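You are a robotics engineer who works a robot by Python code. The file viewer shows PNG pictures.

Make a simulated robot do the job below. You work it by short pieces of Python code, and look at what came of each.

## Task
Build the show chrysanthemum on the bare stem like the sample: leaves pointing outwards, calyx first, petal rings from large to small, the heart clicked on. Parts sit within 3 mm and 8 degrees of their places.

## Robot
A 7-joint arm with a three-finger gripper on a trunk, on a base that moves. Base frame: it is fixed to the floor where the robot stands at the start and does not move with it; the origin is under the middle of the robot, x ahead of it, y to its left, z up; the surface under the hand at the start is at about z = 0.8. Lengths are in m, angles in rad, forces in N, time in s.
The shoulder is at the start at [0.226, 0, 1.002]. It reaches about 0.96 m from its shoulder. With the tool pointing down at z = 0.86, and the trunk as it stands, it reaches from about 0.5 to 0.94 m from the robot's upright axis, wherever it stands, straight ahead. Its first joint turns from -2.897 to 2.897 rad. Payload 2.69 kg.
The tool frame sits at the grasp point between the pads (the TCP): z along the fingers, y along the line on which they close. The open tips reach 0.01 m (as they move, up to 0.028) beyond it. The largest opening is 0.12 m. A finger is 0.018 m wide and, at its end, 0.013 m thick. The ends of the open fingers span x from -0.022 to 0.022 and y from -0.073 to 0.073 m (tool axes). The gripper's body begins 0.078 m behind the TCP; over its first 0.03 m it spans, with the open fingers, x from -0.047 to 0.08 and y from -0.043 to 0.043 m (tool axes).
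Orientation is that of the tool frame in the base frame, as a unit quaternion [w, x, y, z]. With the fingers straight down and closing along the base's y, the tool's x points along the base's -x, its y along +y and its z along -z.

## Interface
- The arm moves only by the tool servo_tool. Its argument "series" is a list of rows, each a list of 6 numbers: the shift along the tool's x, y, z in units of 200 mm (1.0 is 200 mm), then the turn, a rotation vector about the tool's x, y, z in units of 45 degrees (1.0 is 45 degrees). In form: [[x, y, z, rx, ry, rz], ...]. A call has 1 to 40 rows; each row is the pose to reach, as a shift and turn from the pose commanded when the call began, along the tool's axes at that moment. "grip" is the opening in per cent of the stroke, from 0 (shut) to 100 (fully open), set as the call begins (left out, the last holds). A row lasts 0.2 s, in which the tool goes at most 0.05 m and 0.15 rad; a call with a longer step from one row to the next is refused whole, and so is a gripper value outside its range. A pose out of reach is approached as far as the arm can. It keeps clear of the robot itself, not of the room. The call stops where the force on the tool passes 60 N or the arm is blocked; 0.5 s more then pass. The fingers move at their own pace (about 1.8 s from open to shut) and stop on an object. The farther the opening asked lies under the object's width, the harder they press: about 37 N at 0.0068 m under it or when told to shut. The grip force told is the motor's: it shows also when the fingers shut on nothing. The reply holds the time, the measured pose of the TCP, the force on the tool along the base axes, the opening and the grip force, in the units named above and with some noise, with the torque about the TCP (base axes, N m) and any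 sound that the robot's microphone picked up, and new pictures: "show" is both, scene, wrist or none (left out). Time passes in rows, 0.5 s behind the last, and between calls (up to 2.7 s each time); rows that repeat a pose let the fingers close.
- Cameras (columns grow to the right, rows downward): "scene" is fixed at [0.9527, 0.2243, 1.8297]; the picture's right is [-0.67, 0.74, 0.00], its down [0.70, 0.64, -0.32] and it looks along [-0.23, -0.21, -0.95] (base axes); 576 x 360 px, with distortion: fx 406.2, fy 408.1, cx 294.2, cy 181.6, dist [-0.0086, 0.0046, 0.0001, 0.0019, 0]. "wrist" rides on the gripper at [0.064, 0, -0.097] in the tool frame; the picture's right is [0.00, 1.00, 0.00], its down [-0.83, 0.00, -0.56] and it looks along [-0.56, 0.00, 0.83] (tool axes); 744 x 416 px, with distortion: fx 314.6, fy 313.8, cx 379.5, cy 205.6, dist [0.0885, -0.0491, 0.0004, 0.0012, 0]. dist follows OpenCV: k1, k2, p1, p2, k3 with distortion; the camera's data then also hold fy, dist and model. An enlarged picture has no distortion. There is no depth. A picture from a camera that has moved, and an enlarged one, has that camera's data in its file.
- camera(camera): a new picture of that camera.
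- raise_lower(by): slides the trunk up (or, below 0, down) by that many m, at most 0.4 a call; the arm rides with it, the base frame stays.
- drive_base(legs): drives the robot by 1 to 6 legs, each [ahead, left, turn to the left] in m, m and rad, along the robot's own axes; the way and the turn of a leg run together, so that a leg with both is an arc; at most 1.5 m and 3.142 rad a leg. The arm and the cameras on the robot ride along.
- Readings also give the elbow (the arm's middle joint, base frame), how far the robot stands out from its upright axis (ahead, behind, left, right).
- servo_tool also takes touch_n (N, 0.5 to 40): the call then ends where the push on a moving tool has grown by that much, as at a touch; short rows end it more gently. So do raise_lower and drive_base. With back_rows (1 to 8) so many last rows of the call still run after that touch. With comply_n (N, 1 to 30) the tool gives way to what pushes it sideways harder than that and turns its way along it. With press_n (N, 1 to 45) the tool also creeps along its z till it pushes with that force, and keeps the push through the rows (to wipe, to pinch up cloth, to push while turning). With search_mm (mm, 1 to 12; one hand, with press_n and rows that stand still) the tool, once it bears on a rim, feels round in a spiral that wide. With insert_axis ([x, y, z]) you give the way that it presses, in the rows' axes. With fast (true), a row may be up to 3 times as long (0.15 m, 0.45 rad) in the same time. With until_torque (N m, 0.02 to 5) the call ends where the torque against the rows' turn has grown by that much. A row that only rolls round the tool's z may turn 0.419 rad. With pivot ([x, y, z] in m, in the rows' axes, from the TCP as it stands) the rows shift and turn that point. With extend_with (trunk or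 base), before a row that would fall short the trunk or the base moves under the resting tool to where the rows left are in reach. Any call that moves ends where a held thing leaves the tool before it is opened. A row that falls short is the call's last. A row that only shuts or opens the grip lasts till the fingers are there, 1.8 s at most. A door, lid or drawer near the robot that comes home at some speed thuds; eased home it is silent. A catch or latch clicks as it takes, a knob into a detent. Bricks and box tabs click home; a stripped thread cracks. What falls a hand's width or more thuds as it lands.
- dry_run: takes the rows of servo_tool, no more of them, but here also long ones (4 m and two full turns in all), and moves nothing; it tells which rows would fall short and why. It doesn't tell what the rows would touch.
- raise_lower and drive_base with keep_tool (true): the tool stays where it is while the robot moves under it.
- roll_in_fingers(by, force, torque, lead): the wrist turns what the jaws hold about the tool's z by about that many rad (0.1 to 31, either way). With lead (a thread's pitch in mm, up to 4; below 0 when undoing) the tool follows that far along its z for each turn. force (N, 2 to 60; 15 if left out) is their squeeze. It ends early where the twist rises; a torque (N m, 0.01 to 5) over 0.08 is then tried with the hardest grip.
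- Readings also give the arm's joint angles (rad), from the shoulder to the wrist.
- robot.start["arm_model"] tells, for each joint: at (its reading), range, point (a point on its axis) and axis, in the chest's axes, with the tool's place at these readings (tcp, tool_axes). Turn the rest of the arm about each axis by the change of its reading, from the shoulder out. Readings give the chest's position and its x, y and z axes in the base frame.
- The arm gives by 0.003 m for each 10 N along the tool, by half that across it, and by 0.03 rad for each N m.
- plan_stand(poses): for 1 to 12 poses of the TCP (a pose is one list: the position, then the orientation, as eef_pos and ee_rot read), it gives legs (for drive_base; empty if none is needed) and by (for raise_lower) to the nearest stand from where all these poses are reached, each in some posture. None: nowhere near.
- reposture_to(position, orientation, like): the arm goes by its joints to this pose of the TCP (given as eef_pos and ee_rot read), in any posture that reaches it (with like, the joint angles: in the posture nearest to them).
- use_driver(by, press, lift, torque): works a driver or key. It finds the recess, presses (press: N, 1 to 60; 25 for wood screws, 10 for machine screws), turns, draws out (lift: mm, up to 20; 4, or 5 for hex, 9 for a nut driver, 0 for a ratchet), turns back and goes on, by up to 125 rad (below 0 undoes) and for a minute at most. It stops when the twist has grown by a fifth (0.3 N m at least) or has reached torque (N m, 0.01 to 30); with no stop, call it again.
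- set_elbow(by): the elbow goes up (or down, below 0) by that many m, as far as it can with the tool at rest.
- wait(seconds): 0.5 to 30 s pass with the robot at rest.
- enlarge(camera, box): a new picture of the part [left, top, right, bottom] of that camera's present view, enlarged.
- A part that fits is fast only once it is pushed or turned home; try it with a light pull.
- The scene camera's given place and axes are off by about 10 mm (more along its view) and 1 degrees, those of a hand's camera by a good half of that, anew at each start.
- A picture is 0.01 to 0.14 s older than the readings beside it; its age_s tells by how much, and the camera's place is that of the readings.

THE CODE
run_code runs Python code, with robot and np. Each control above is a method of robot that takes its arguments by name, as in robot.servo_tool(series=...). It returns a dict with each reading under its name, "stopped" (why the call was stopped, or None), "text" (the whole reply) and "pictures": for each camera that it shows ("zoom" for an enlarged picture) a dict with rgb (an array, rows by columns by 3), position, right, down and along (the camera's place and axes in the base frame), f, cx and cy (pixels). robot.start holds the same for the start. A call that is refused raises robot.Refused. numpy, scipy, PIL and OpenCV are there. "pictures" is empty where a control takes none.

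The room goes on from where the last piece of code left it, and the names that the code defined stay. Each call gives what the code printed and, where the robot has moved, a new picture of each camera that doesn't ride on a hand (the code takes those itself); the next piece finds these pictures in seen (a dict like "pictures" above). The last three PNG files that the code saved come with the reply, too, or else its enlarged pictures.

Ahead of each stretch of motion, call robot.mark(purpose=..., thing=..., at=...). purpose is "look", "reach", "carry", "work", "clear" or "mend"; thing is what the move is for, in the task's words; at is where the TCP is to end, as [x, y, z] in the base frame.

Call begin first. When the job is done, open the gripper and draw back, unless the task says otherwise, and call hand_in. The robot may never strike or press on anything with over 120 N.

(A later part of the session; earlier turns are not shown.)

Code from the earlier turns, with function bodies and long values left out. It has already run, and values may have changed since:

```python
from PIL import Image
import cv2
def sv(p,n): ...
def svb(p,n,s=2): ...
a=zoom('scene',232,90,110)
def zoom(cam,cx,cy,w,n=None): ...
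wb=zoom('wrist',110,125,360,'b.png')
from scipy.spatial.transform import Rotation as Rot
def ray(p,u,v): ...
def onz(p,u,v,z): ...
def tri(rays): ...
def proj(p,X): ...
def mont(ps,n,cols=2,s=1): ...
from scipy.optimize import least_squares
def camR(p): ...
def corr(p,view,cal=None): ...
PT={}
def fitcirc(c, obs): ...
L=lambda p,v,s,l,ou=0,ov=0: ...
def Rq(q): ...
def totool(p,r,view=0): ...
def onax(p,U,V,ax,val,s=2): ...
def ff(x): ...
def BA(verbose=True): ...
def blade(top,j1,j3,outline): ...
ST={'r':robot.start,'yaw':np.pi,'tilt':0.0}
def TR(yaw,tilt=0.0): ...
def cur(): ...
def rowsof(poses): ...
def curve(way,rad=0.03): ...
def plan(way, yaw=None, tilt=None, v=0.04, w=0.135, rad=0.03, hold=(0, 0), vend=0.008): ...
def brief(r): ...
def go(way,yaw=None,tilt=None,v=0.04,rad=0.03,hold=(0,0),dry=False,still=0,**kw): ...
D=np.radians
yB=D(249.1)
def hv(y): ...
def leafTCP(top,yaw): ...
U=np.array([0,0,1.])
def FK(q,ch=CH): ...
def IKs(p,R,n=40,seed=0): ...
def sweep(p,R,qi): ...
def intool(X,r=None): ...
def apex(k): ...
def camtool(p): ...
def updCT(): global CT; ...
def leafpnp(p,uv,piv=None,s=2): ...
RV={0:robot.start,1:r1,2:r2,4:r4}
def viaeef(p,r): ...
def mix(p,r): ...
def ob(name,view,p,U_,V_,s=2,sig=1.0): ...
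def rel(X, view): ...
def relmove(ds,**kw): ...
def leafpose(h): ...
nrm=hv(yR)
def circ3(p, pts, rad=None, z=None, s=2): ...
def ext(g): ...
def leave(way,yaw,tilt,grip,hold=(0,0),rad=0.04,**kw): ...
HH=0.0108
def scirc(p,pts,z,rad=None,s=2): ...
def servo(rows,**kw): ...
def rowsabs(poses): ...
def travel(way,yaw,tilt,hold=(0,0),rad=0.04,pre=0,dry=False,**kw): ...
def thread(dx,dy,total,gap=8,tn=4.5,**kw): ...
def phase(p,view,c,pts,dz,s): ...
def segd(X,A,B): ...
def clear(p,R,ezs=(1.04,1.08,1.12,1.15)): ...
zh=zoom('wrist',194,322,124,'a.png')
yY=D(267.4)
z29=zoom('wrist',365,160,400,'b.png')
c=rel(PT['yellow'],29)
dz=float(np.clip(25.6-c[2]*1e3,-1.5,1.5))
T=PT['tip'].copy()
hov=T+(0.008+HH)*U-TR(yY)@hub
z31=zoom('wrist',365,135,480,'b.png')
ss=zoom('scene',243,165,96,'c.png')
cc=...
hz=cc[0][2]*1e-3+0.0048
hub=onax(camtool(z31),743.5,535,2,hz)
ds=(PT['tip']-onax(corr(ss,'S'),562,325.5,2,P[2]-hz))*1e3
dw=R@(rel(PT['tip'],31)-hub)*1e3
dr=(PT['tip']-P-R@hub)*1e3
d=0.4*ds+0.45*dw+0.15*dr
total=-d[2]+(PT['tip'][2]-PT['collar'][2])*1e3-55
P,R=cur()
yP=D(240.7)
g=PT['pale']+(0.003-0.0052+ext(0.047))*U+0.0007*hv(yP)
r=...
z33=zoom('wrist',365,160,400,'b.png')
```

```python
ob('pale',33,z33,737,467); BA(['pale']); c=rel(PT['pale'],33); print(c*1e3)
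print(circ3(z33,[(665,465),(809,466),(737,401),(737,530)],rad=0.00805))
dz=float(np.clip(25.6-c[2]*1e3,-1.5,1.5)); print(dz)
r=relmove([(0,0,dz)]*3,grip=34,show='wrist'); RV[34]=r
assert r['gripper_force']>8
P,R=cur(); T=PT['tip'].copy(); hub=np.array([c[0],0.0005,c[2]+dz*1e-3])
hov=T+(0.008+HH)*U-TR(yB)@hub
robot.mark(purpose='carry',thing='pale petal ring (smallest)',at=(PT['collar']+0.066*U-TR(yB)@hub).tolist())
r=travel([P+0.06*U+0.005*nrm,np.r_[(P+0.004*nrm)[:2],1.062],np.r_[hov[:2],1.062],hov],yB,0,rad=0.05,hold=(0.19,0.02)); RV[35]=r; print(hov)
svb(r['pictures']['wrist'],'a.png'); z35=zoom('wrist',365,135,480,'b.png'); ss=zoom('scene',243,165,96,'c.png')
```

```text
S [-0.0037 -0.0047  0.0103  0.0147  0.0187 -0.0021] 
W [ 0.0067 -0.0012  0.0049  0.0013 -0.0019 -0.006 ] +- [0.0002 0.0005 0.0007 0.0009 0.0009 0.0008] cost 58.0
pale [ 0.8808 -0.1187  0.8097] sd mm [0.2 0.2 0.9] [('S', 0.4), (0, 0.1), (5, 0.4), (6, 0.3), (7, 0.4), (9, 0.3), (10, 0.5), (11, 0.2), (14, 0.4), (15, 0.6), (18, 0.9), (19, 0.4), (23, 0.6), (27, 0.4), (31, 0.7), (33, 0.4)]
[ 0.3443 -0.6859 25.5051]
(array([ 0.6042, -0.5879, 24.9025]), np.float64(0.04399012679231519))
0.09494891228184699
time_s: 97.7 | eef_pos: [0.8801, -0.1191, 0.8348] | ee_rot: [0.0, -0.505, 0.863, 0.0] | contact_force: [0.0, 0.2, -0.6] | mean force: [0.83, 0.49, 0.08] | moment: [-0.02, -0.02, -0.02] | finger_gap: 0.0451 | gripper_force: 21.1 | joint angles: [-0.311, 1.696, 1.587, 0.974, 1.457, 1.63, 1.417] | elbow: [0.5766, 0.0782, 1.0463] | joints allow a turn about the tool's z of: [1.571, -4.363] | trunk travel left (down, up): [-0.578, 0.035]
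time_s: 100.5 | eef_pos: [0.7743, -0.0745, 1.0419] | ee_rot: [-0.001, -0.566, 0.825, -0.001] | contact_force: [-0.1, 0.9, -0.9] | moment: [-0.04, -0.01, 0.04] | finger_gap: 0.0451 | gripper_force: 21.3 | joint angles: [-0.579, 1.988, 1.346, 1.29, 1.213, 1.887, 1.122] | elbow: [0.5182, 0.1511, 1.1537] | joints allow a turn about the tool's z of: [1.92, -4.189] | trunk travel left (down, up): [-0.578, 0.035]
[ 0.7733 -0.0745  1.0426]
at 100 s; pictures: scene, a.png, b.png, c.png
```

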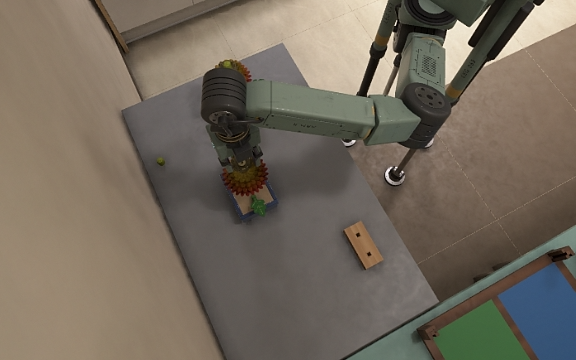

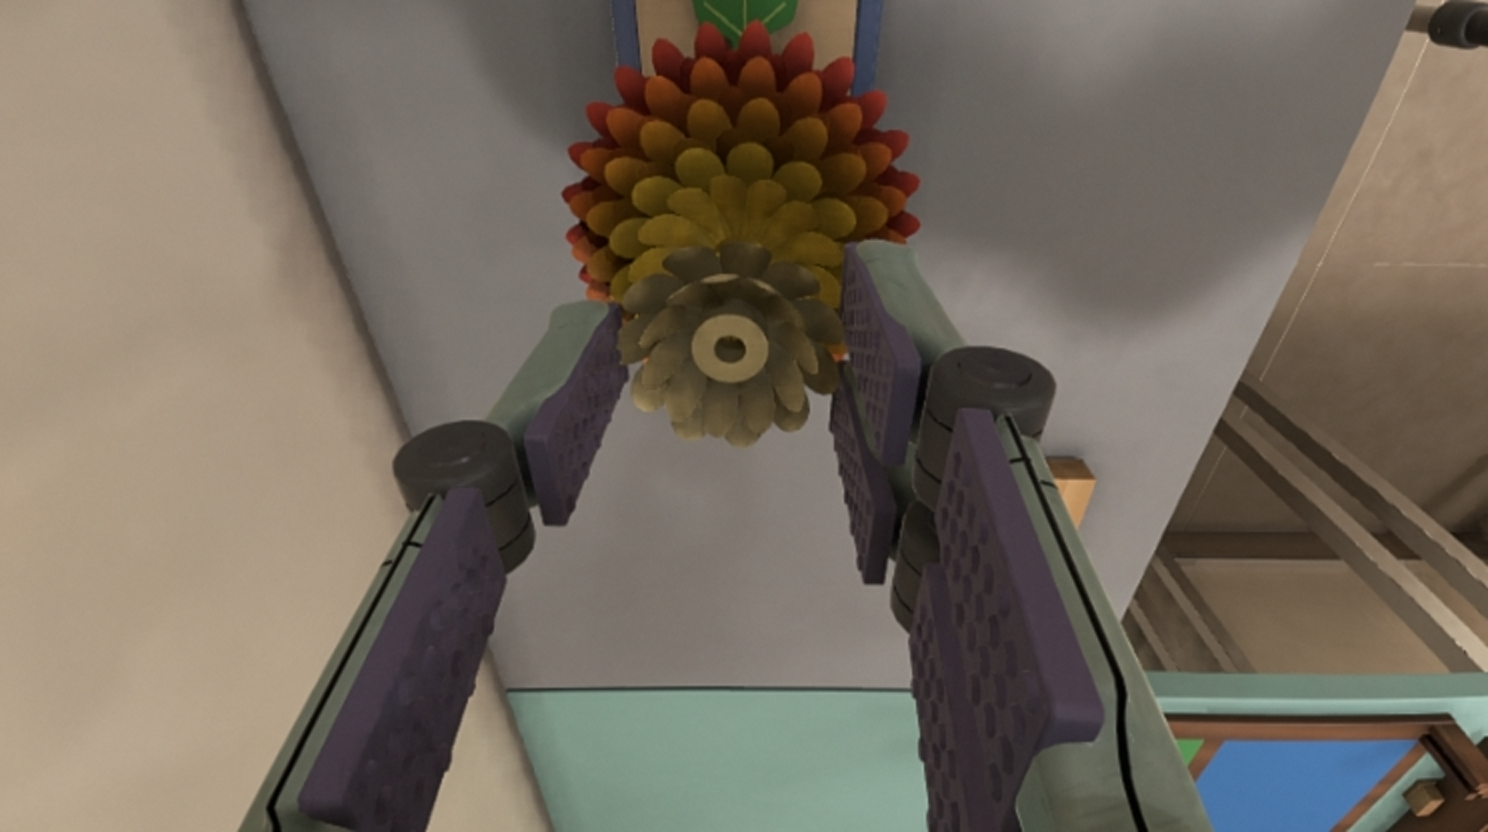

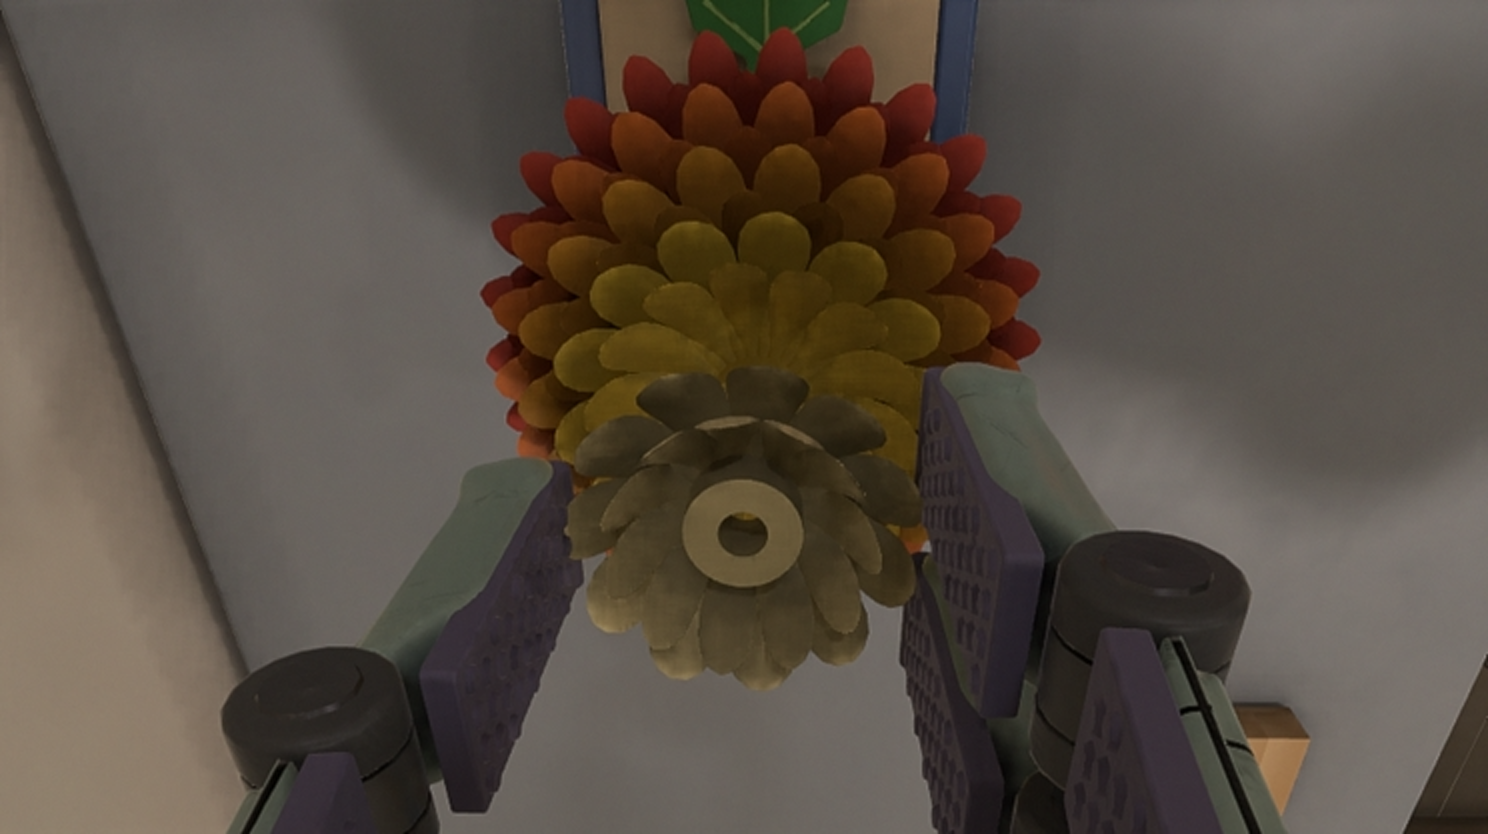

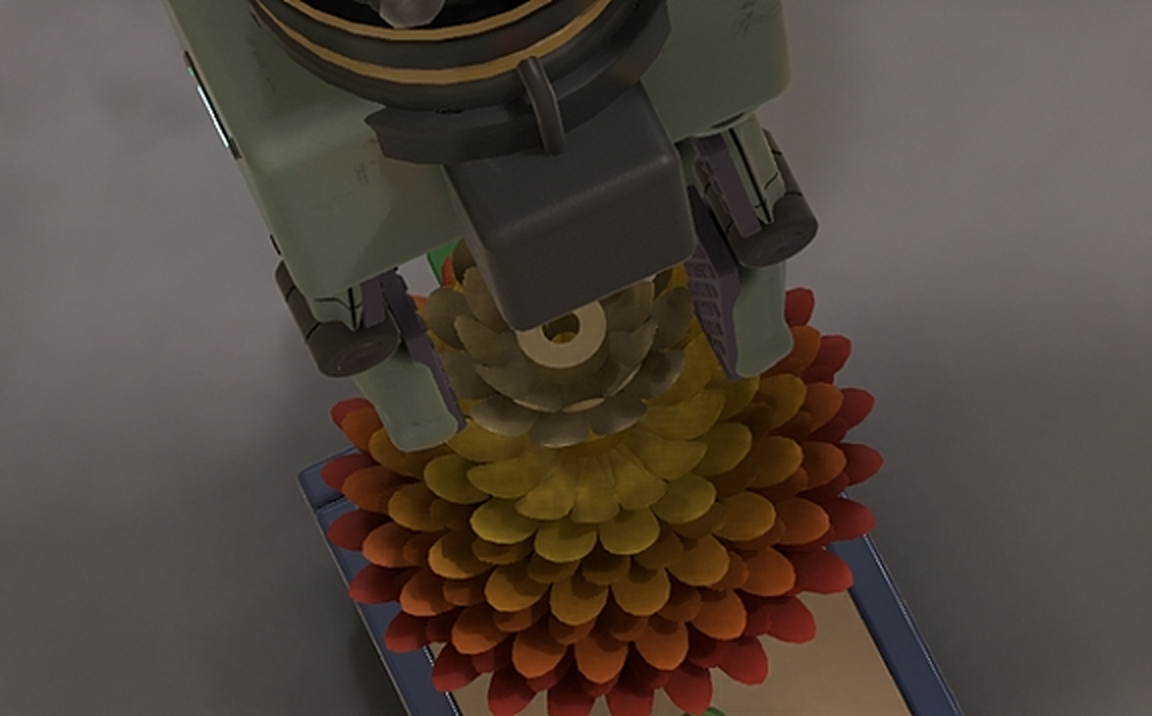

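```python
P,R=cur(); hz=0.0256
hub=onax(camtool(z35),742.5,534,2,hz); print(hub)
ds=(PT['tip']-onax(corr(ss,'S'),561,327,2,P[2]-hz))*1e3
redtips=[(783,26),(706,29),(630,56),(569,99),(522,154),(491,220),(480,294),(486,360),(863,46),(932,85),(986,138),(1022,203),(1039,274),(1041,343)]
cc=circ3(z35,redtips,rad=0.0539); print(cc)
dw=R@(cc[0]*1e-3-hub)*1e3; dr=(PT['tip']-P-R@hub)*1e3; print(ds,dw,dr)
print('red ring on stem:'); scirc(ss,[(882,463),(875,522),(852,583),(320,474),(327,535),(349,594),(331,411),(850,341),(762,678),(437,685),(810,290)],0.9447-0.0023,0.0539)
```

```text
[ 0.0003 -0.0001  0.0256]
(array([ 1.4171,  0.3726, 98.8672]), np.float64(0.2438984371037345))
[ -0.4005  -0.2719 -18.0719] [ -0.861   -1.0321 -73.2641] [ -1.5579   0.3239 -18.073 ]
red ring on stem:
scene: tip - centre [0.7358 0.584 ] r 53.82098082995853 res 0.3668508854592148
at 100 s; pictures: none, as the robot has not moved
```

```python
r=thread(-0.55,-0.35,26.9,gap=7.5); RV[36]=r
P,R=cur(); print((P+R@hub-PT['collar'])*1e3)
z36=zoom('wrist',365,170,300,'a.png'); sh=zoom('scene',160,160,96); 
Image.fromarray(cv2.resize(sh['rgb'][129:229,238:338],None,fx=8,fy=8,interpolation=cv2.INTER_CUBIC)).save('b.png')
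ph=corr(mix(zh,RV[25]),25); ZT=PT['blk1b'][2]
X=np.array([onax(ph,*uv,2,ZT)[:2] for uv in [(668,171),(715,146),(785,137),(870,148),(950,187),(1003,236),(1021,288)]])
so=least_squares(lambda x:np.linalg.norm(X-x[:2],axis=1)-x[2],np.r_[PT['heart'][:2],0.008],x_scale=1e-3); print(so.x,so.fun*1e3,PT['heart'],ZT)
HC=np.r_[so.x[:2],ZT]
print('top',fitcirc(HC,L(mix(zh,RV[25]),25,2,[(487,552),(555,524),(620,526),(700,548),(760,588),(793,635)])))
print('seam',fitcirc(HC,L(mix(zh,RV[25]),25,2,[(615,298),(712,290),(755,295),(885,355),(932,403),(944,448)])))
print('shoulder',fitcirc(HC,L(mix(zh,RV[25]),25,2,[(476,460),(894,582)])))
```

```text
time_s: 102.5 | eef_pos: [0.7736, -0.0755, 1.0179] | ee_rot: [0.0, -0.566, 0.825, -0.001] | contact_force: [-0.1, 0.3, 2.3] | moment: [0.0, -0.02, -0.03] | finger_gap: 0.0451 | gripper_force: 21.2 | joint angles: [-0.599, 1.955, 1.36, 1.349, 1.229, 1.847, 1.1] | elbow: [0.5185, 0.1565, 1.1446] | joints allow a turn about the tool's z of: [1.92, -4.189] | trunk travel left (down, up): [-0.578, 0.035]
[ 0.8494 -1.3685 69.1369]
[ 0.8721 -0.312   0.0089] [ 0.0505 -0.0514 -0.0767  0.1239 -0.0386 -0.0034 -0.0043] [ 0.8717 -0.3116  0.8172] 0.7990024871524036
top r 22.7  dz 4.9  res [ 4.5 -0.4 -2.6 -3.2 -1.   2.7]
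seam r 26.7  dz -11.2  res [ 2.1 -2.5 -3.8 -2.3  1.2  5.2]
shoulder r 9.5  dz 15.0  res [0. 0.]
at 103 s; pictures: scene, a.png, b.png
```

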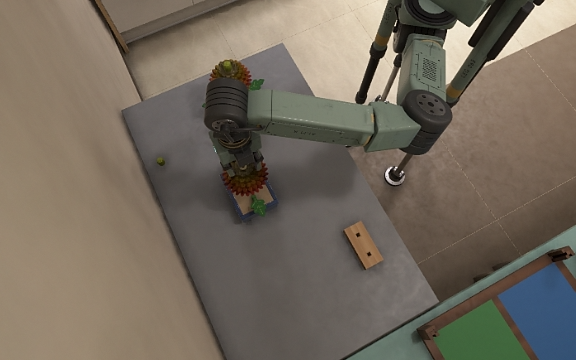

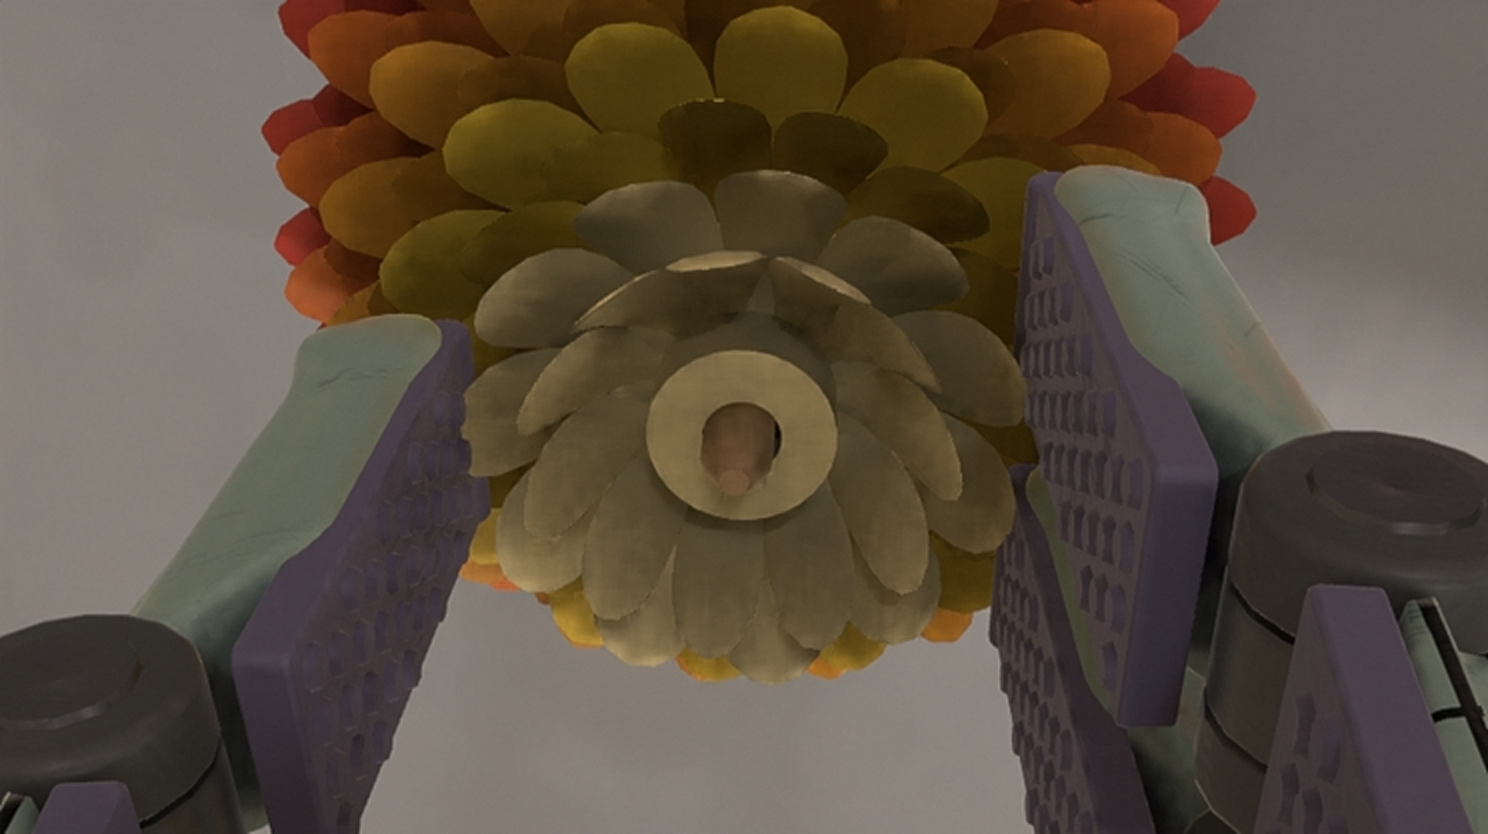

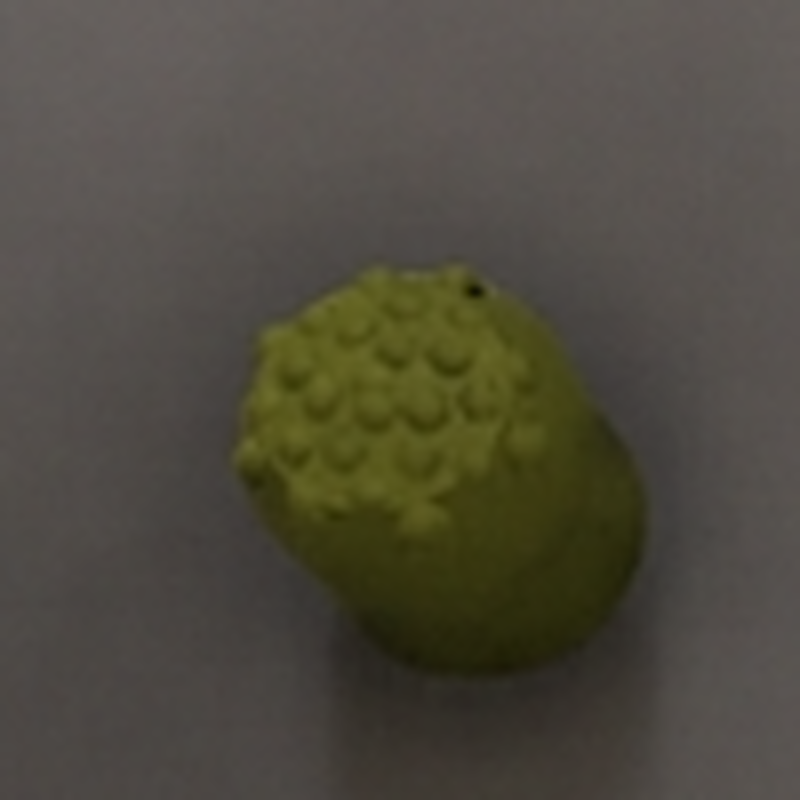

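```python
print(RV[36]['stopped']); P,R=cur()
robot.mark(purpose='clear',thing='pale petal ring (smallest)',at=(P+0.03*U).tolist())
r=relmove([(0,0,0.7)]*3+[(0,0,z) for z in (4,13,24,30)],grip=44,show='wrist'); RV[37]=r; print(ST['cmd'][0])
z37=zoom('wrist',365,125,400,'a.png'); s37=zoom('scene',243,168,96,'c.png')
```

```text
None
time_s: 104.6 | eef_pos: [0.7725, -0.0745, 1.0455] | ee_rot: [0.0, -0.566, 0.825, -0.001] | contact_force: [0.0, -0.4, -0.1] | moment: [-0.01, 0.02, -0.03] | finger_gap: 0.0524 | gripper_force: 0.0 | joint angles: [-0.578, 1.991, 1.34, 1.286, 1.211, 1.892, 1.124] | elbow: [0.5167, 0.1484, 1.1559] | joints allow a turn about the tool's z of: [1.92, -4.189] | trunk travel left (down, up): [-0.578, 0.035]
[ 0.773  -0.0749  1.046 ]
at 105 s; pictures: scene, a.png, c.png
```

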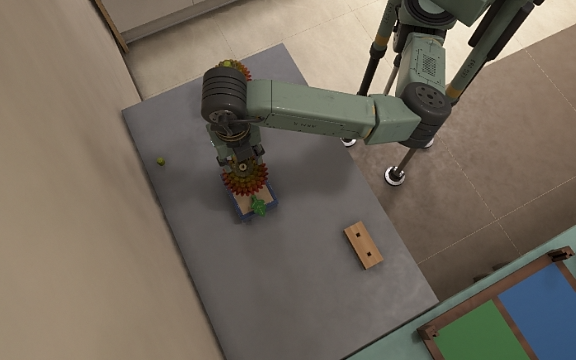

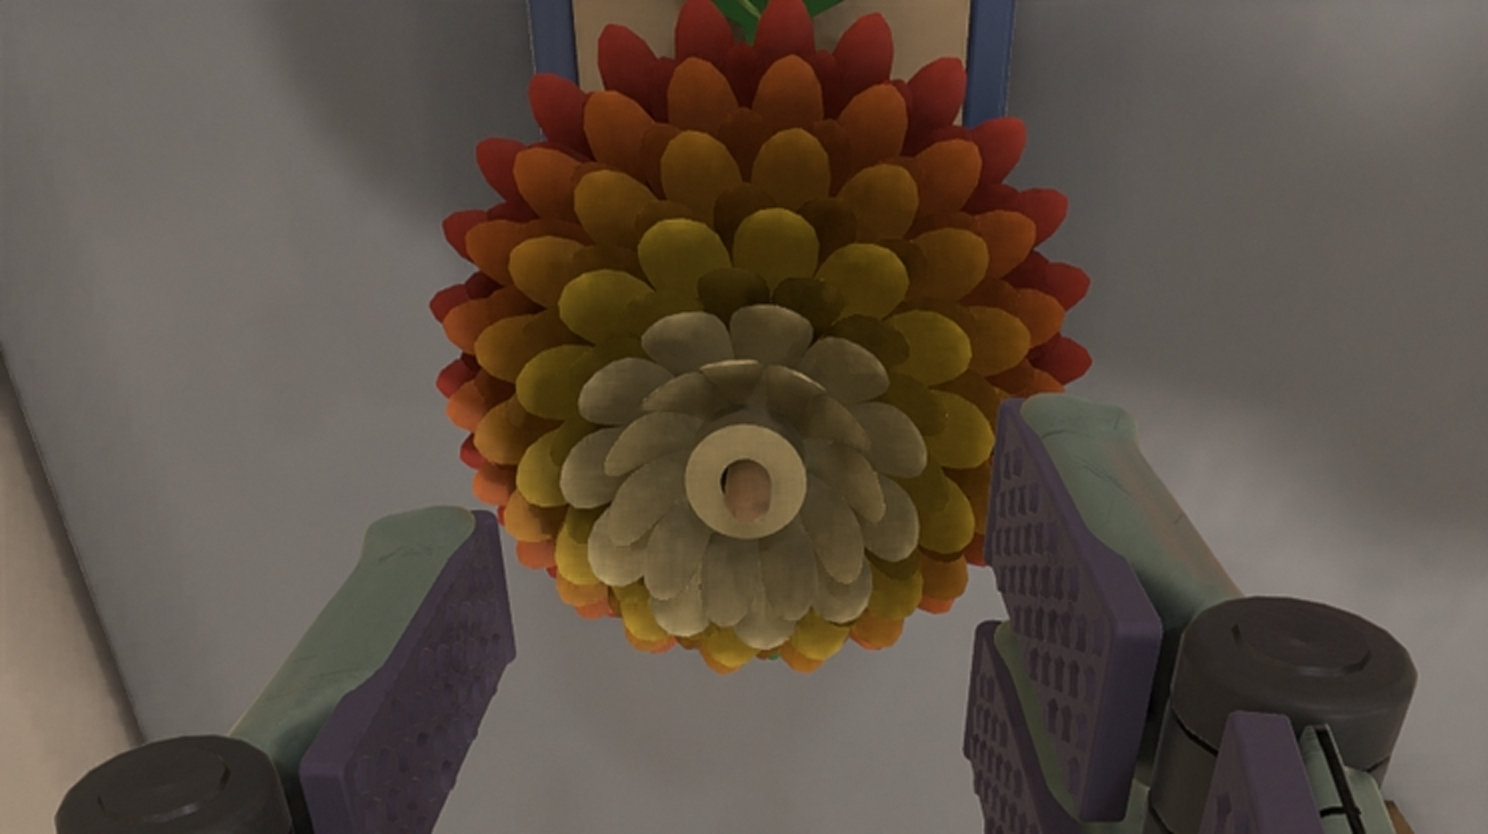

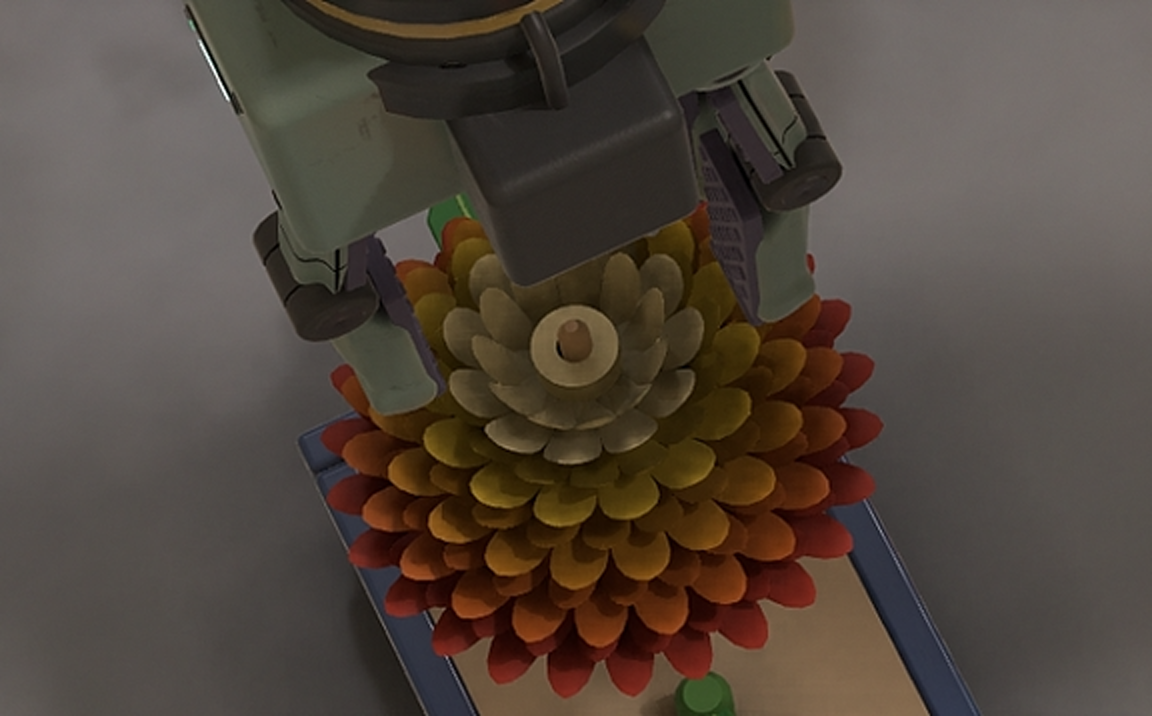

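```python
z37b=zoom('wrist',366,143,124,'a.png')
m37=mix(z37,RV[37])
print('pale hub',tri([ray(corr(m37,None),745.5/2-.25,482/2-.25),ray(corr(s37,'S'),574.5/2-.25,345.5/2-.25)]),PT['tip'],PT['collar'])
def ringfit(obs,c0):
    rs=[ray(corr(p,v),(U_+.5)/s-.5,(V_+.5)/s-.5) for p,v,U_,V_,s in obs]
    f=lambda x:[np.linalg.norm((o+d*(x[2]-o[2])/d[2])[:2]-x[:2])-x[3] for o,d in rs]
    so=least_squares(f,c0,x_scale=1e-3); return so.x,np.abs(so.fun).max()*1e3
T=PT['tip']
for nm,dz_,w_,s_ in [('red',-2.3,[(606,24),(533,75),(479,141),(442,219),(429,307),(436,385),(881,13),(963,59),(1025,123),(1067,199),(1090,283),(1092,364)],[(882,427),(875,486),(852,547),(320,438),(327,499),(349,558),(331,376),(850,305),(762,642),(437,650),(567,697)]),
   ('orange',2.6,[(793,55),(693,57),(594,92),(517,153),(466,235),(443,322),(448,410),(890,85),(975,143),(1033,222),(1064,312)],[(845,426),(828,491),(789,552),(738,598),(672,635),(600,647),(528,641),(459,614),(402,571),(360,516),(342,452),(342,386)]),
   ('amber',4.2,[(795,128),(690,131),(582,175),(510,252),(476,345),(474,440),(900,167),(982,237),(1030,330)],[(803,426),(772,490),(720,544),(650,580),(576,589),(495,570),(431,531),(388,474),(368,408),(375,340),(806,352)]),
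   ('yellow',4.8,[(780,208),(660,222),(562,290),(516,385),(517,485),(890,252),(968,335),(994,440)],[(750,413),(712,475),(635,519),(558,526),(476,500),(424,443),(757,335)]),
   ('pale',3.0,[(775,305),(660,318),(580,395),(562,490),(597,575),(670,634),(768,649),(855,617),(916,545),(926,450),(870,355)],[(571,463),(494,447),(648,441),(694,380),(703,318),(450,380),(444,318),(478,256),(672,256)])]:
    x,e=ringfit(L(m37,None,2,w_)+L(s37,'S',2,s_),[T[0],T[1],0.97,0.04]); print(nm,'hub top over collar %.1f'%((x[2]-PT['collar'][2])*1e3-dz_),'r %.1f'%(x[3]*1e3),(x[:2]-T[:2])*1e3,round(e,2))
mb=mix(wb,RV[0]); H=PT['sheart']
for nm,dz_,w_,s_ in [('sample red',-2.3,[(195,324),(240,290),(301,272),(374,272),(453,290),(534,326),(610,375),(680,433),(727,500),(757,560)],[(335,246),(339,293),(355,341),(381,374),(418,407),(465,432),(520,444),(575,445),(631,433),(679,411),(722,378),(776,300),(784,254),(780,205),(763,163)]),
    ('sample pale',3.0,[(190,549),(124,565),(104,620),(128,672),(285,785),(365,795)],[(432,112),(436,165),(455,72),(608,66),(634,105),(630,160),(530,222),(580,210),(475,205)])]:
    x,e=ringfit(L(mb,0,2,w_)+L(a,'S',2,s_),[H[0],H[1],0.97,0.04]); print(nm,'hub top over collar %.1f'%((x[2]-PT['collar'][2])*1e3-dz_),'r %.1f'%(x[3]*1e3),(x[:2]-H[:2])*1e3,round(e,2))
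print(PT['sheart'],PT['heart'][2]-ZT)
```

```text
pale hub (array([ 0.7732, -0.0751,  0.9886]), [0.00029377504773977445, 0.00029377504773966403]) [ 0.7727 -0.0746  0.9982] [ 0.7727 -0.0745  0.9232]
red hub top over collar 22.6 r 53.8 [-0.2194 -0.364 ] 0.59
orange hub top over collar 32.0 r 47.9 [ 0.4114 -0.064 ] 0.5
amber hub top over collar 43.8 r 41.0 [-0.0204  0.2472] 0.52
yellow hub top over collar 53.5 r 33.0 [ 0.0546 -0.0937] 0.57
pale hub top over collar 65.2 r 24.0 [ 0.6076 -0.4963] 0.92
sample red hub top over collar 22.8 r 53.8 [0.9984 0.2063] 0.69
sample pale hub top over collar 65.8 r 23.9 [0.9283 0.2814] 0.64
[ 0.6165 -0.2783  1.0112] 0.0182424826654769
at 105 s; pictures: a.png
```

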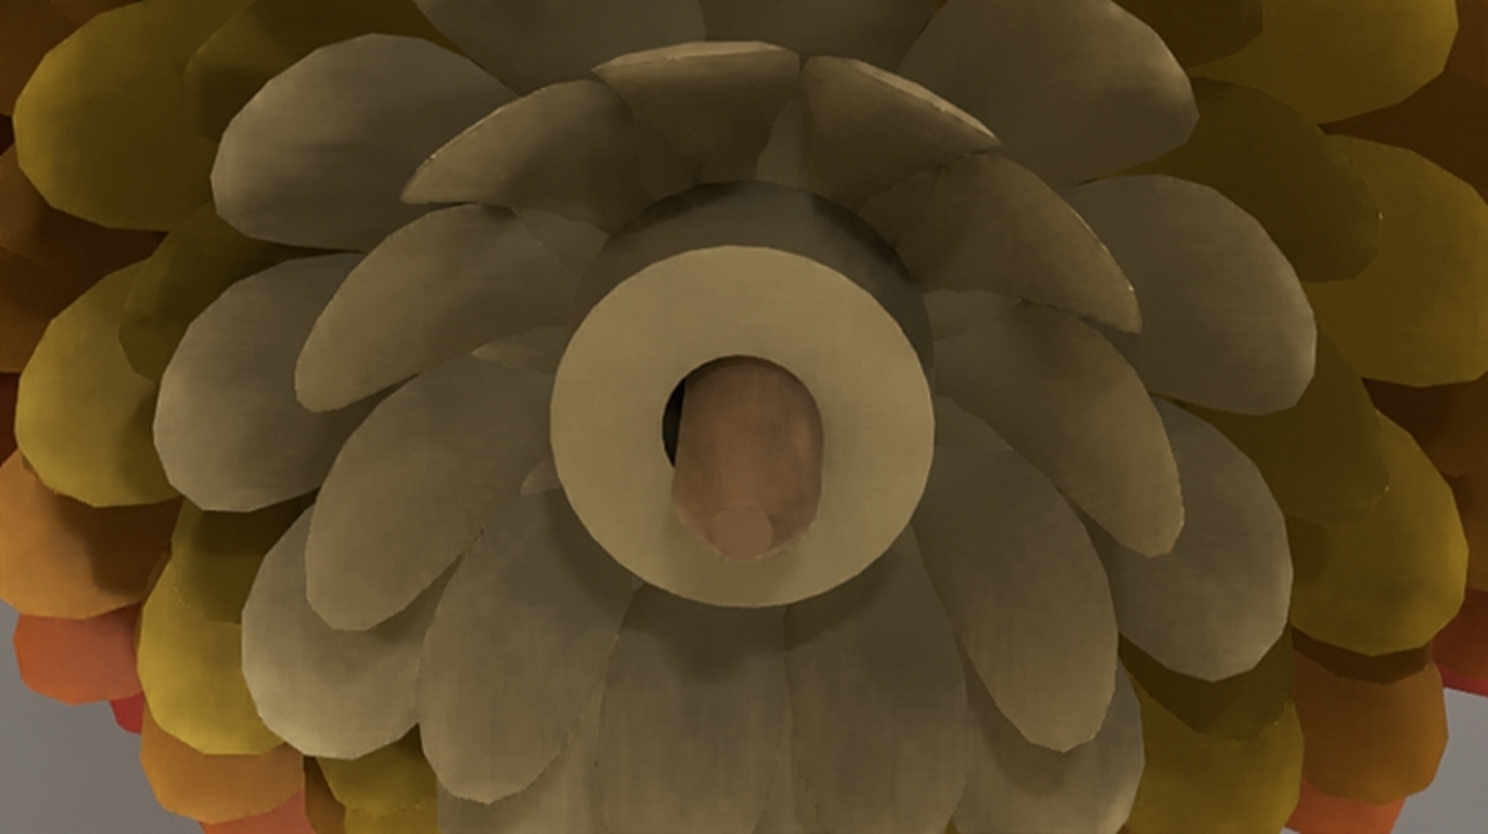

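```python
ob('tip',37,z37b,743,533,2,2); BA(['tip'])
def planR(way,R1,hold=(0,0),rad=0.04,v=0.04):
    P,R=cur(); y,t=ST['yaw'],ST['tilt']; poses,_,_=plan(way,y,t,rad=rad,v=v)
    ps=np.array([P]+[p for p,_ in poses]); s=np.cumsum(np.linalg.norm(np.diff(ps,axis=0),axis=1))
    g=np.clip((s-hold[0])/(s[-1]-hold[0]-hold[1]),0,1); w=Rot.from_matrix(R.T@R1).as_rotvec()
    return [(p,R@Rot.from_rotvec(w*gi).as_matrix()) for p,gi in zip(ps[1:],g)]
RH=Rot.from_rotvec(D(3)*np.cross(U,-nrm)).as_matrix()@TR(yB); print(-RH[:,2],nrm)
gH=HC+0.0105*U-RH@np.array([0,0.0004,0.0286]); print(gH)
poses=planR([np.r_[(gH-0.025*nrm)[:2],0.96]-0.03*hv(yB),gH-0.05*RH[:,2],gH],RH,hold=(0.03,0.1),rad=0.05)
print(robot.dry_run(series=rowsabs(poses))['text']); print(np.array([p for p,_ in poses]))
clear(gH,RH,(1.03,1.06))
```

```text
S [-0.0039 -0.0046  0.0103  0.0149  0.0188 -0.0022] 
W [ 0.0067 -0.0012  0.0049  0.0013 -0.0019 -0.006 ] +- [0.0002 0.0005 0.0007 0.0009 0.0009 0.0008] cost 58.5
tip [ 0.7728 -0.0746  0.9982] sd mm [0.2 0.3 0.9] [('S', 0.3), (0, 1.6), (19, 0.2), (37, 0.2)]
[-0.049   0.0185  0.9986] [ 0.9354 -0.3535  0.    ]
[ 0.8711 -0.3116  0.8381]
every row is in reach
[[ 0.777  -0.085   1.041 ]
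 [ 0.7847 -0.103   1.0333]
 [ 0.7957 -0.1286  1.0224]
 [ 0.8096 -0.161   1.0086]
 [ 0.8241 -0.1948  0.9941]
 [ 0.8386 -0.2286  0.9797]
 [ 0.8521 -0.2609  0.9617]
 [ 0.8618 -0.287   0.934 ]
 [ 0.8667 -0.3031  0.9001]
 [ 0.8694 -0.3105  0.8714]
 [ 0.8705 -0.3114  0.8504]
 [ 0.8711 -0.3116  0.8381]]
1.03 sample [ 98. 109.  36.] stem [-79. -75.  46.] wrist n 0.913 [0.14 1.64 1.45 0.62 1.65 1.65 1.18]
1.06 sample [ 97. 106.  61.] stem [-76. -82.  74.] wrist n 0.913 [0.15 1.76 1.83 0.62 1.27 1.53 1.19]
at 105 s; pictures: scene
```

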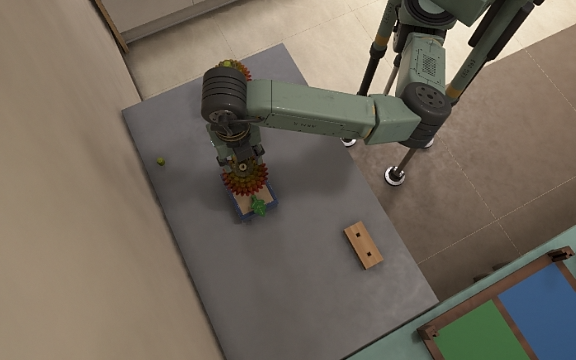

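```python
P,R=cur()
poses=planR([P+np.array([0.028,-0.07,0.0]),np.r_[(gH-0.025*nrm)[:2],0.96]-0.03*hv(yB),gH-0.05*RH[:,2],gH],RH,hold=(0.03,0.1),rad=0.05)
poses=poses[:-1]+[(gH-0.004*RH[:,2],RH),poses[-1]]
robot.mark(purpose='reach',thing='heart',at=gH.tolist())
r=servo(rowsabs(poses),grip=27,show='wrist'); RV[38]=r
z38=zoom('wrist',365,170,240,'a.png'); s38=zoom('scene',160,150,110,'c.png'); print(intool(HC)*1e3)
```

```text
time_s: 107.9 | eef_pos: [0.8717, -0.3113, 0.8371] | ee_rot: [0.015, -0.565, 0.825, -0.022] | contact_force: [0.6, -0.5, -0.5] | moment: [-0.03, 0.02, 0.01] | finger_gap: 0.0325 | gripper_force: 0.1 | joint angles: [0.141, 1.696, 1.635, 0.618, 1.468, 1.588, 1.18] | elbow: [0.5758, -0.0845, 1.0439] | joints allow a turn about the tool's z of: [1.745, -4.189] | trunk travel left (down, up): [-0.578, 0.035]
[ 0.4642  1.3665 38.0788]
at 108 s; pictures: scene, a.png, c.png
```

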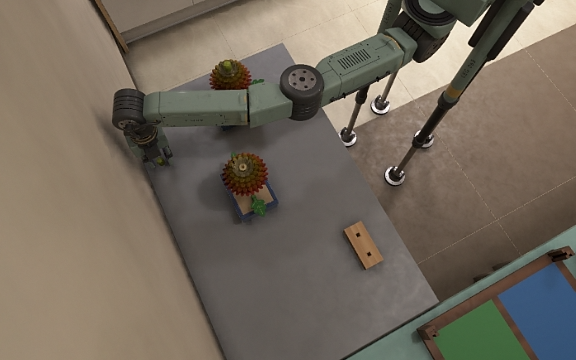

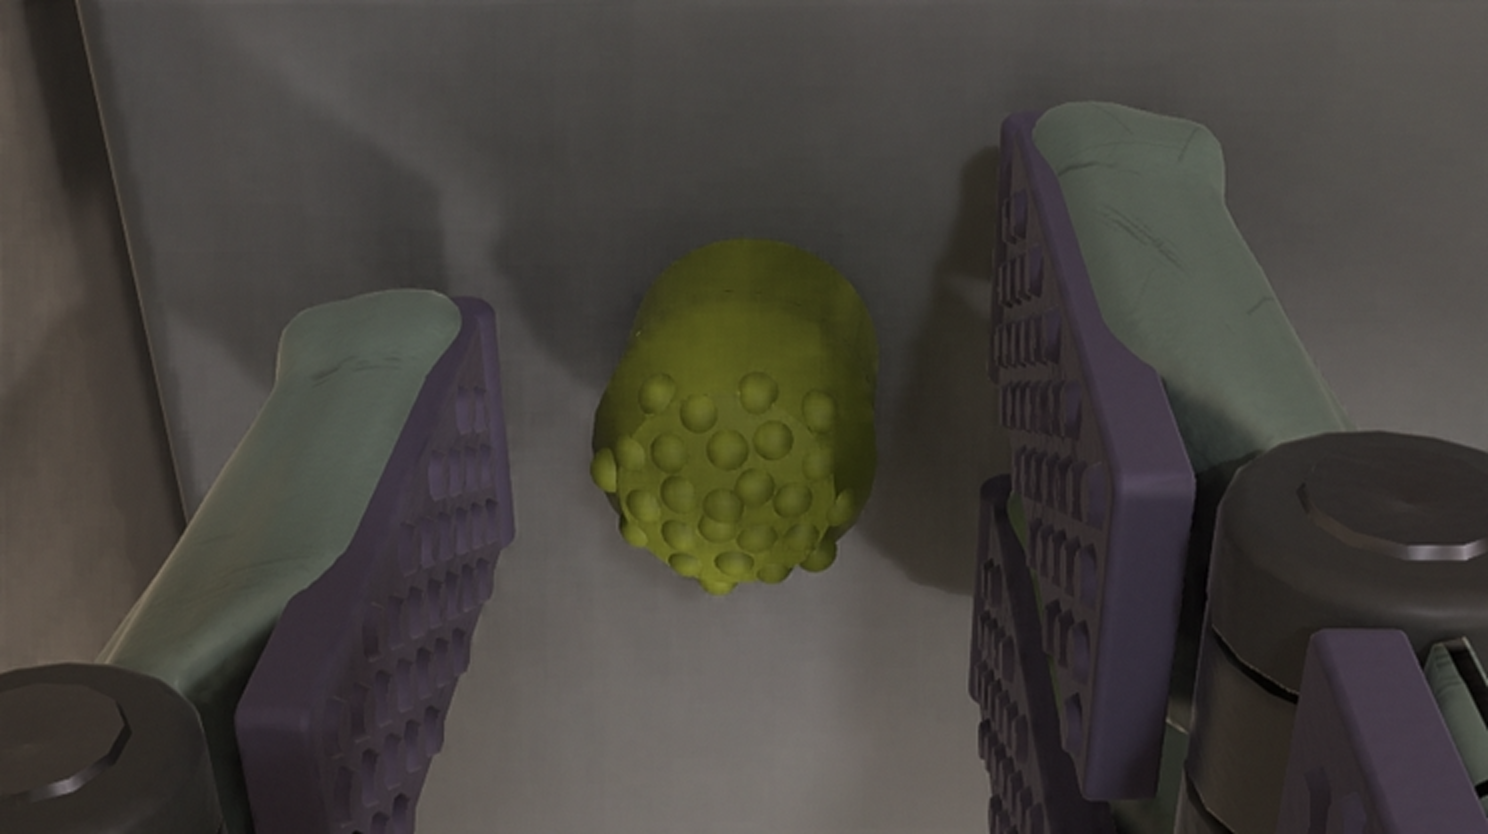

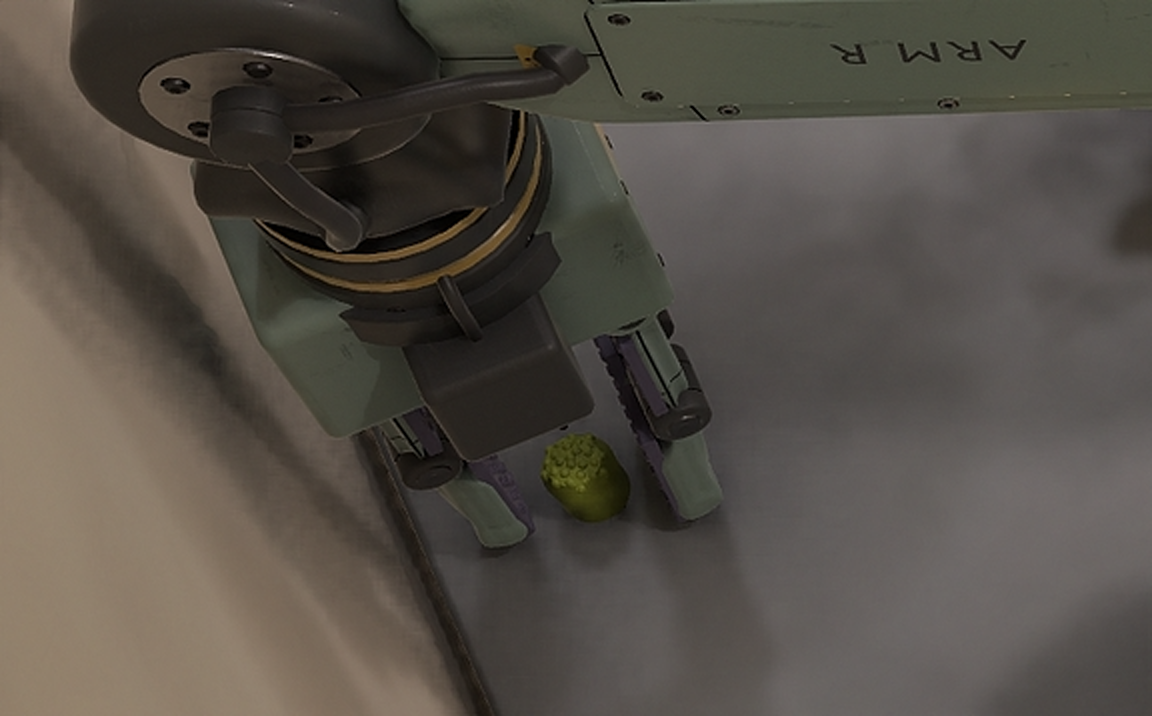

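```python
print(circ3(z38,[(645,296),(675,263),(712,244),(752,238),(800,248),(845,280),(870,320)],z=0.0382))
print(circ3(z38,[(645,296),(675,263),(712,244),(752,238),(800,248),(845,280),(870,320)],rad=0.009))
bumps={'b1':((657,394),(530,497)),'b2':((759,391),(673,517)),'b3':((819,410),(774,537)),'b4':((699,412),(578,545)),'b5':((668,453),(533,583)),'b6':((727,449),(616,594)),'b7':((773,439),(687,584)),'b8':((755,486),(657,638)),'b9':((793,498),(722,650))}
for k,(u1,u2) in bumps.items(): ob('h_'+k,38,z38,*u1,sig=2); ob('h_'+k,25,zh,*u2,sig=3)
BA(['h_b6','h_b8']); print(rel(PT['h_b6'],38)*1e3)
r=relmove([(0,0,0.6)]*4,grip=5,show='wrist'); RV[39]=r
z39=zoom('wrist',365,170,240,'a.png')
```

```text
(array([0.9105, 0.2417, 8.8485]), np.float64(0.057951118010258346))
(array([-0.1496,  0.1394, 40.4132]), np.float64(0.05903312899530923))
S [-0.0039 -0.0046  0.0103  0.0149  0.0188 -0.0022] 
W [ 0.0067 -0.0012  0.0049  0.0013 -0.0019 -0.006 ] +- [0.0002 0.0005 0.0006 0.0009 0.0009 0.0008] cost 58.7
h_b6 [ 0.8711 -0.3148  0.8199] sd mm [0.6 0.7 1.2] [(38, 0.0), (25, 0.0)]
h_b8 [ 0.8703 -0.3119  0.8203] sd mm [0.6 0.7 1.2] [(38, 0.1), (25, 0.1)]
[ 4.1574 -0.549  17.5036]
time_s: 109.5 | eef_pos: [0.8714, -0.3104, 0.8381] | ee_rot: [0.015, -0.565, 0.825, -0.022] | contact_force: [0.7, -0.9, 0.3] | mean force: [0.3, -0.16, 0.11] | moment: [0.01, -0.03, 0.01] | finger_gap: 0.0182 | gripper_force: 36.6 | joint angles: [0.141, 1.698, 1.635, 0.616, 1.468, 1.59, 1.182] | elbow: [0.5779, -0.0853, 1.0452] | joints allow a turn about the tool's z of: [1.745, -4.189] | trunk travel left (down, up): [-0.578, 0.035]
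at 110 s; pictures: scene, a.png
```

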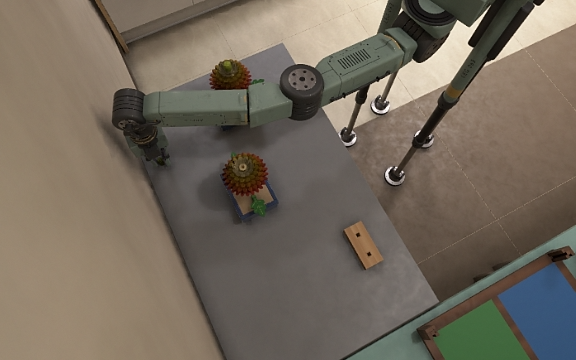

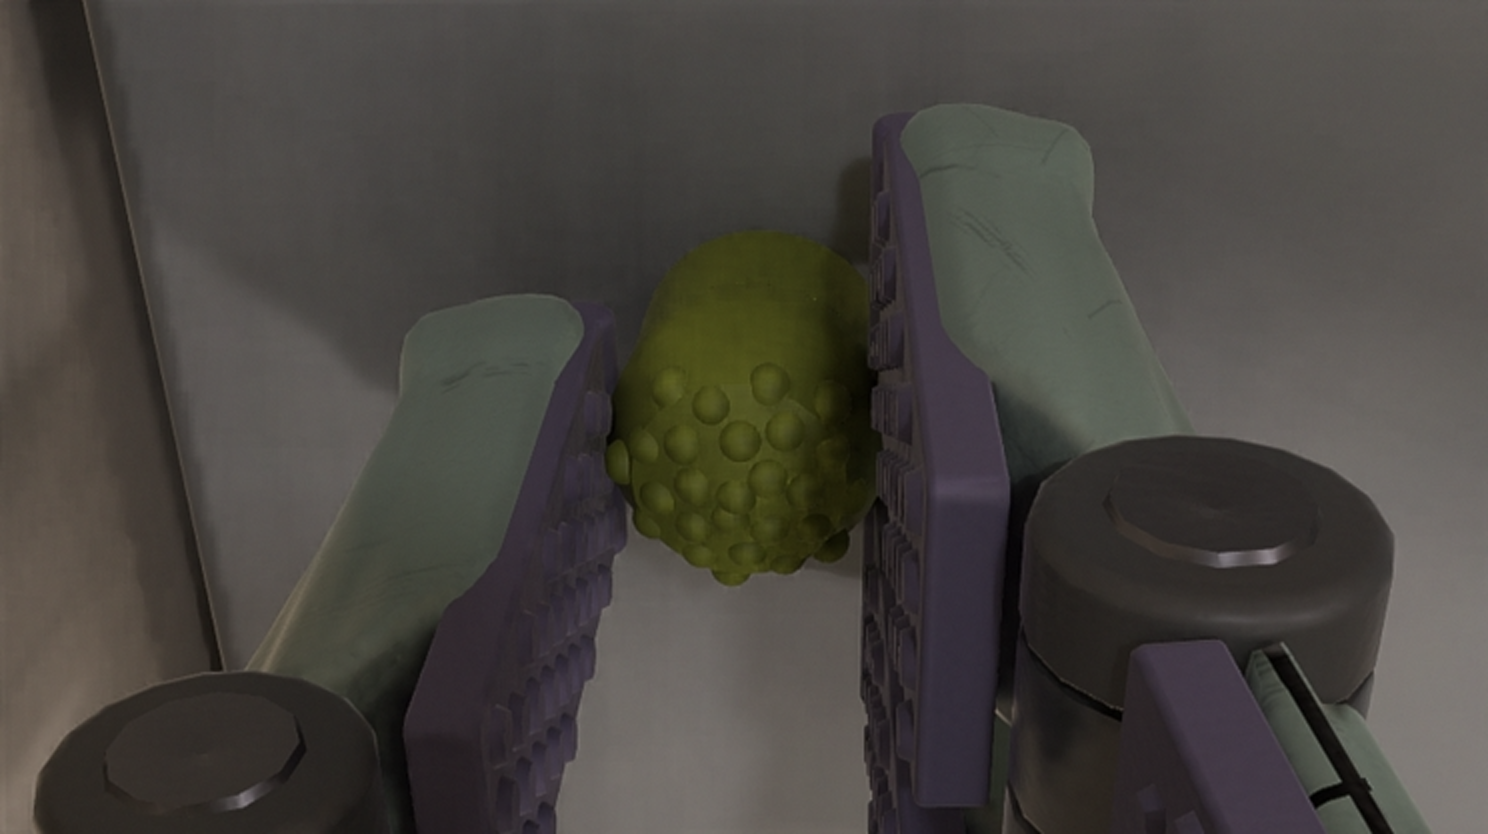

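```python
cc=circ3(z39,[(656,290),(686,256),(723,237),(763,230),(811,240),(856,272)],z=0.0388); print(cc)
hb=np.r_[cc[0][:2]*1e-3,0.0388]; P,R=cur(); T=PT['tip'].copy()
hov=T+0.007*U-RH@hb; print(hov)
robot.mark(purpose='carry',thing='heart',at=(hov-0.016*U).tolist())
poses=planR([P-0.06*RH[:,2],np.r_[0.55*P[:2]+0.45*T[:2],1.03],np.r_[0.25*P[:2]+0.75*T[:2],1.062],np.r_[hov[:2],1.062],hov],RH,rad=0.05)
r=servo(rowsabs(poses),show='wrist'); RV[40]=r
z40=zoom('wrist',365,170,240,'a.png'); z40b=zoom('wrist',365,125,400,'b.png'); s40=zoom('scene',243,168,96,'c.png')
```

```text
(array([1.3704, 1.0282, 8.7388]), np.float64(0.04305261563570563))
[ 0.7723 -0.073   1.044 ]
time_s: 112.6 | eef_pos: [0.7705, -0.0735, 1.0438] | ee_rot: [0.015, -0.569, 0.822, -0.022] | contact_force: [-0.2, 0.6, -1.1] | moment: [0.02, -0.01, 0.0] | finger_gap: 0.0182 | gripper_force: 36.7 | joint angles: [-0.621, 1.988, 1.318, 1.353, 1.223, 1.84, 1.093] | elbow: [0.5103, 0.1628, 1.1568] | joints allow a turn about the tool's z of: [1.92, -4.189] | trunk travel left (down, up): [-0.578, 0.035]
at 113 s; pictures: scene, a.png, b.png, c.png
```

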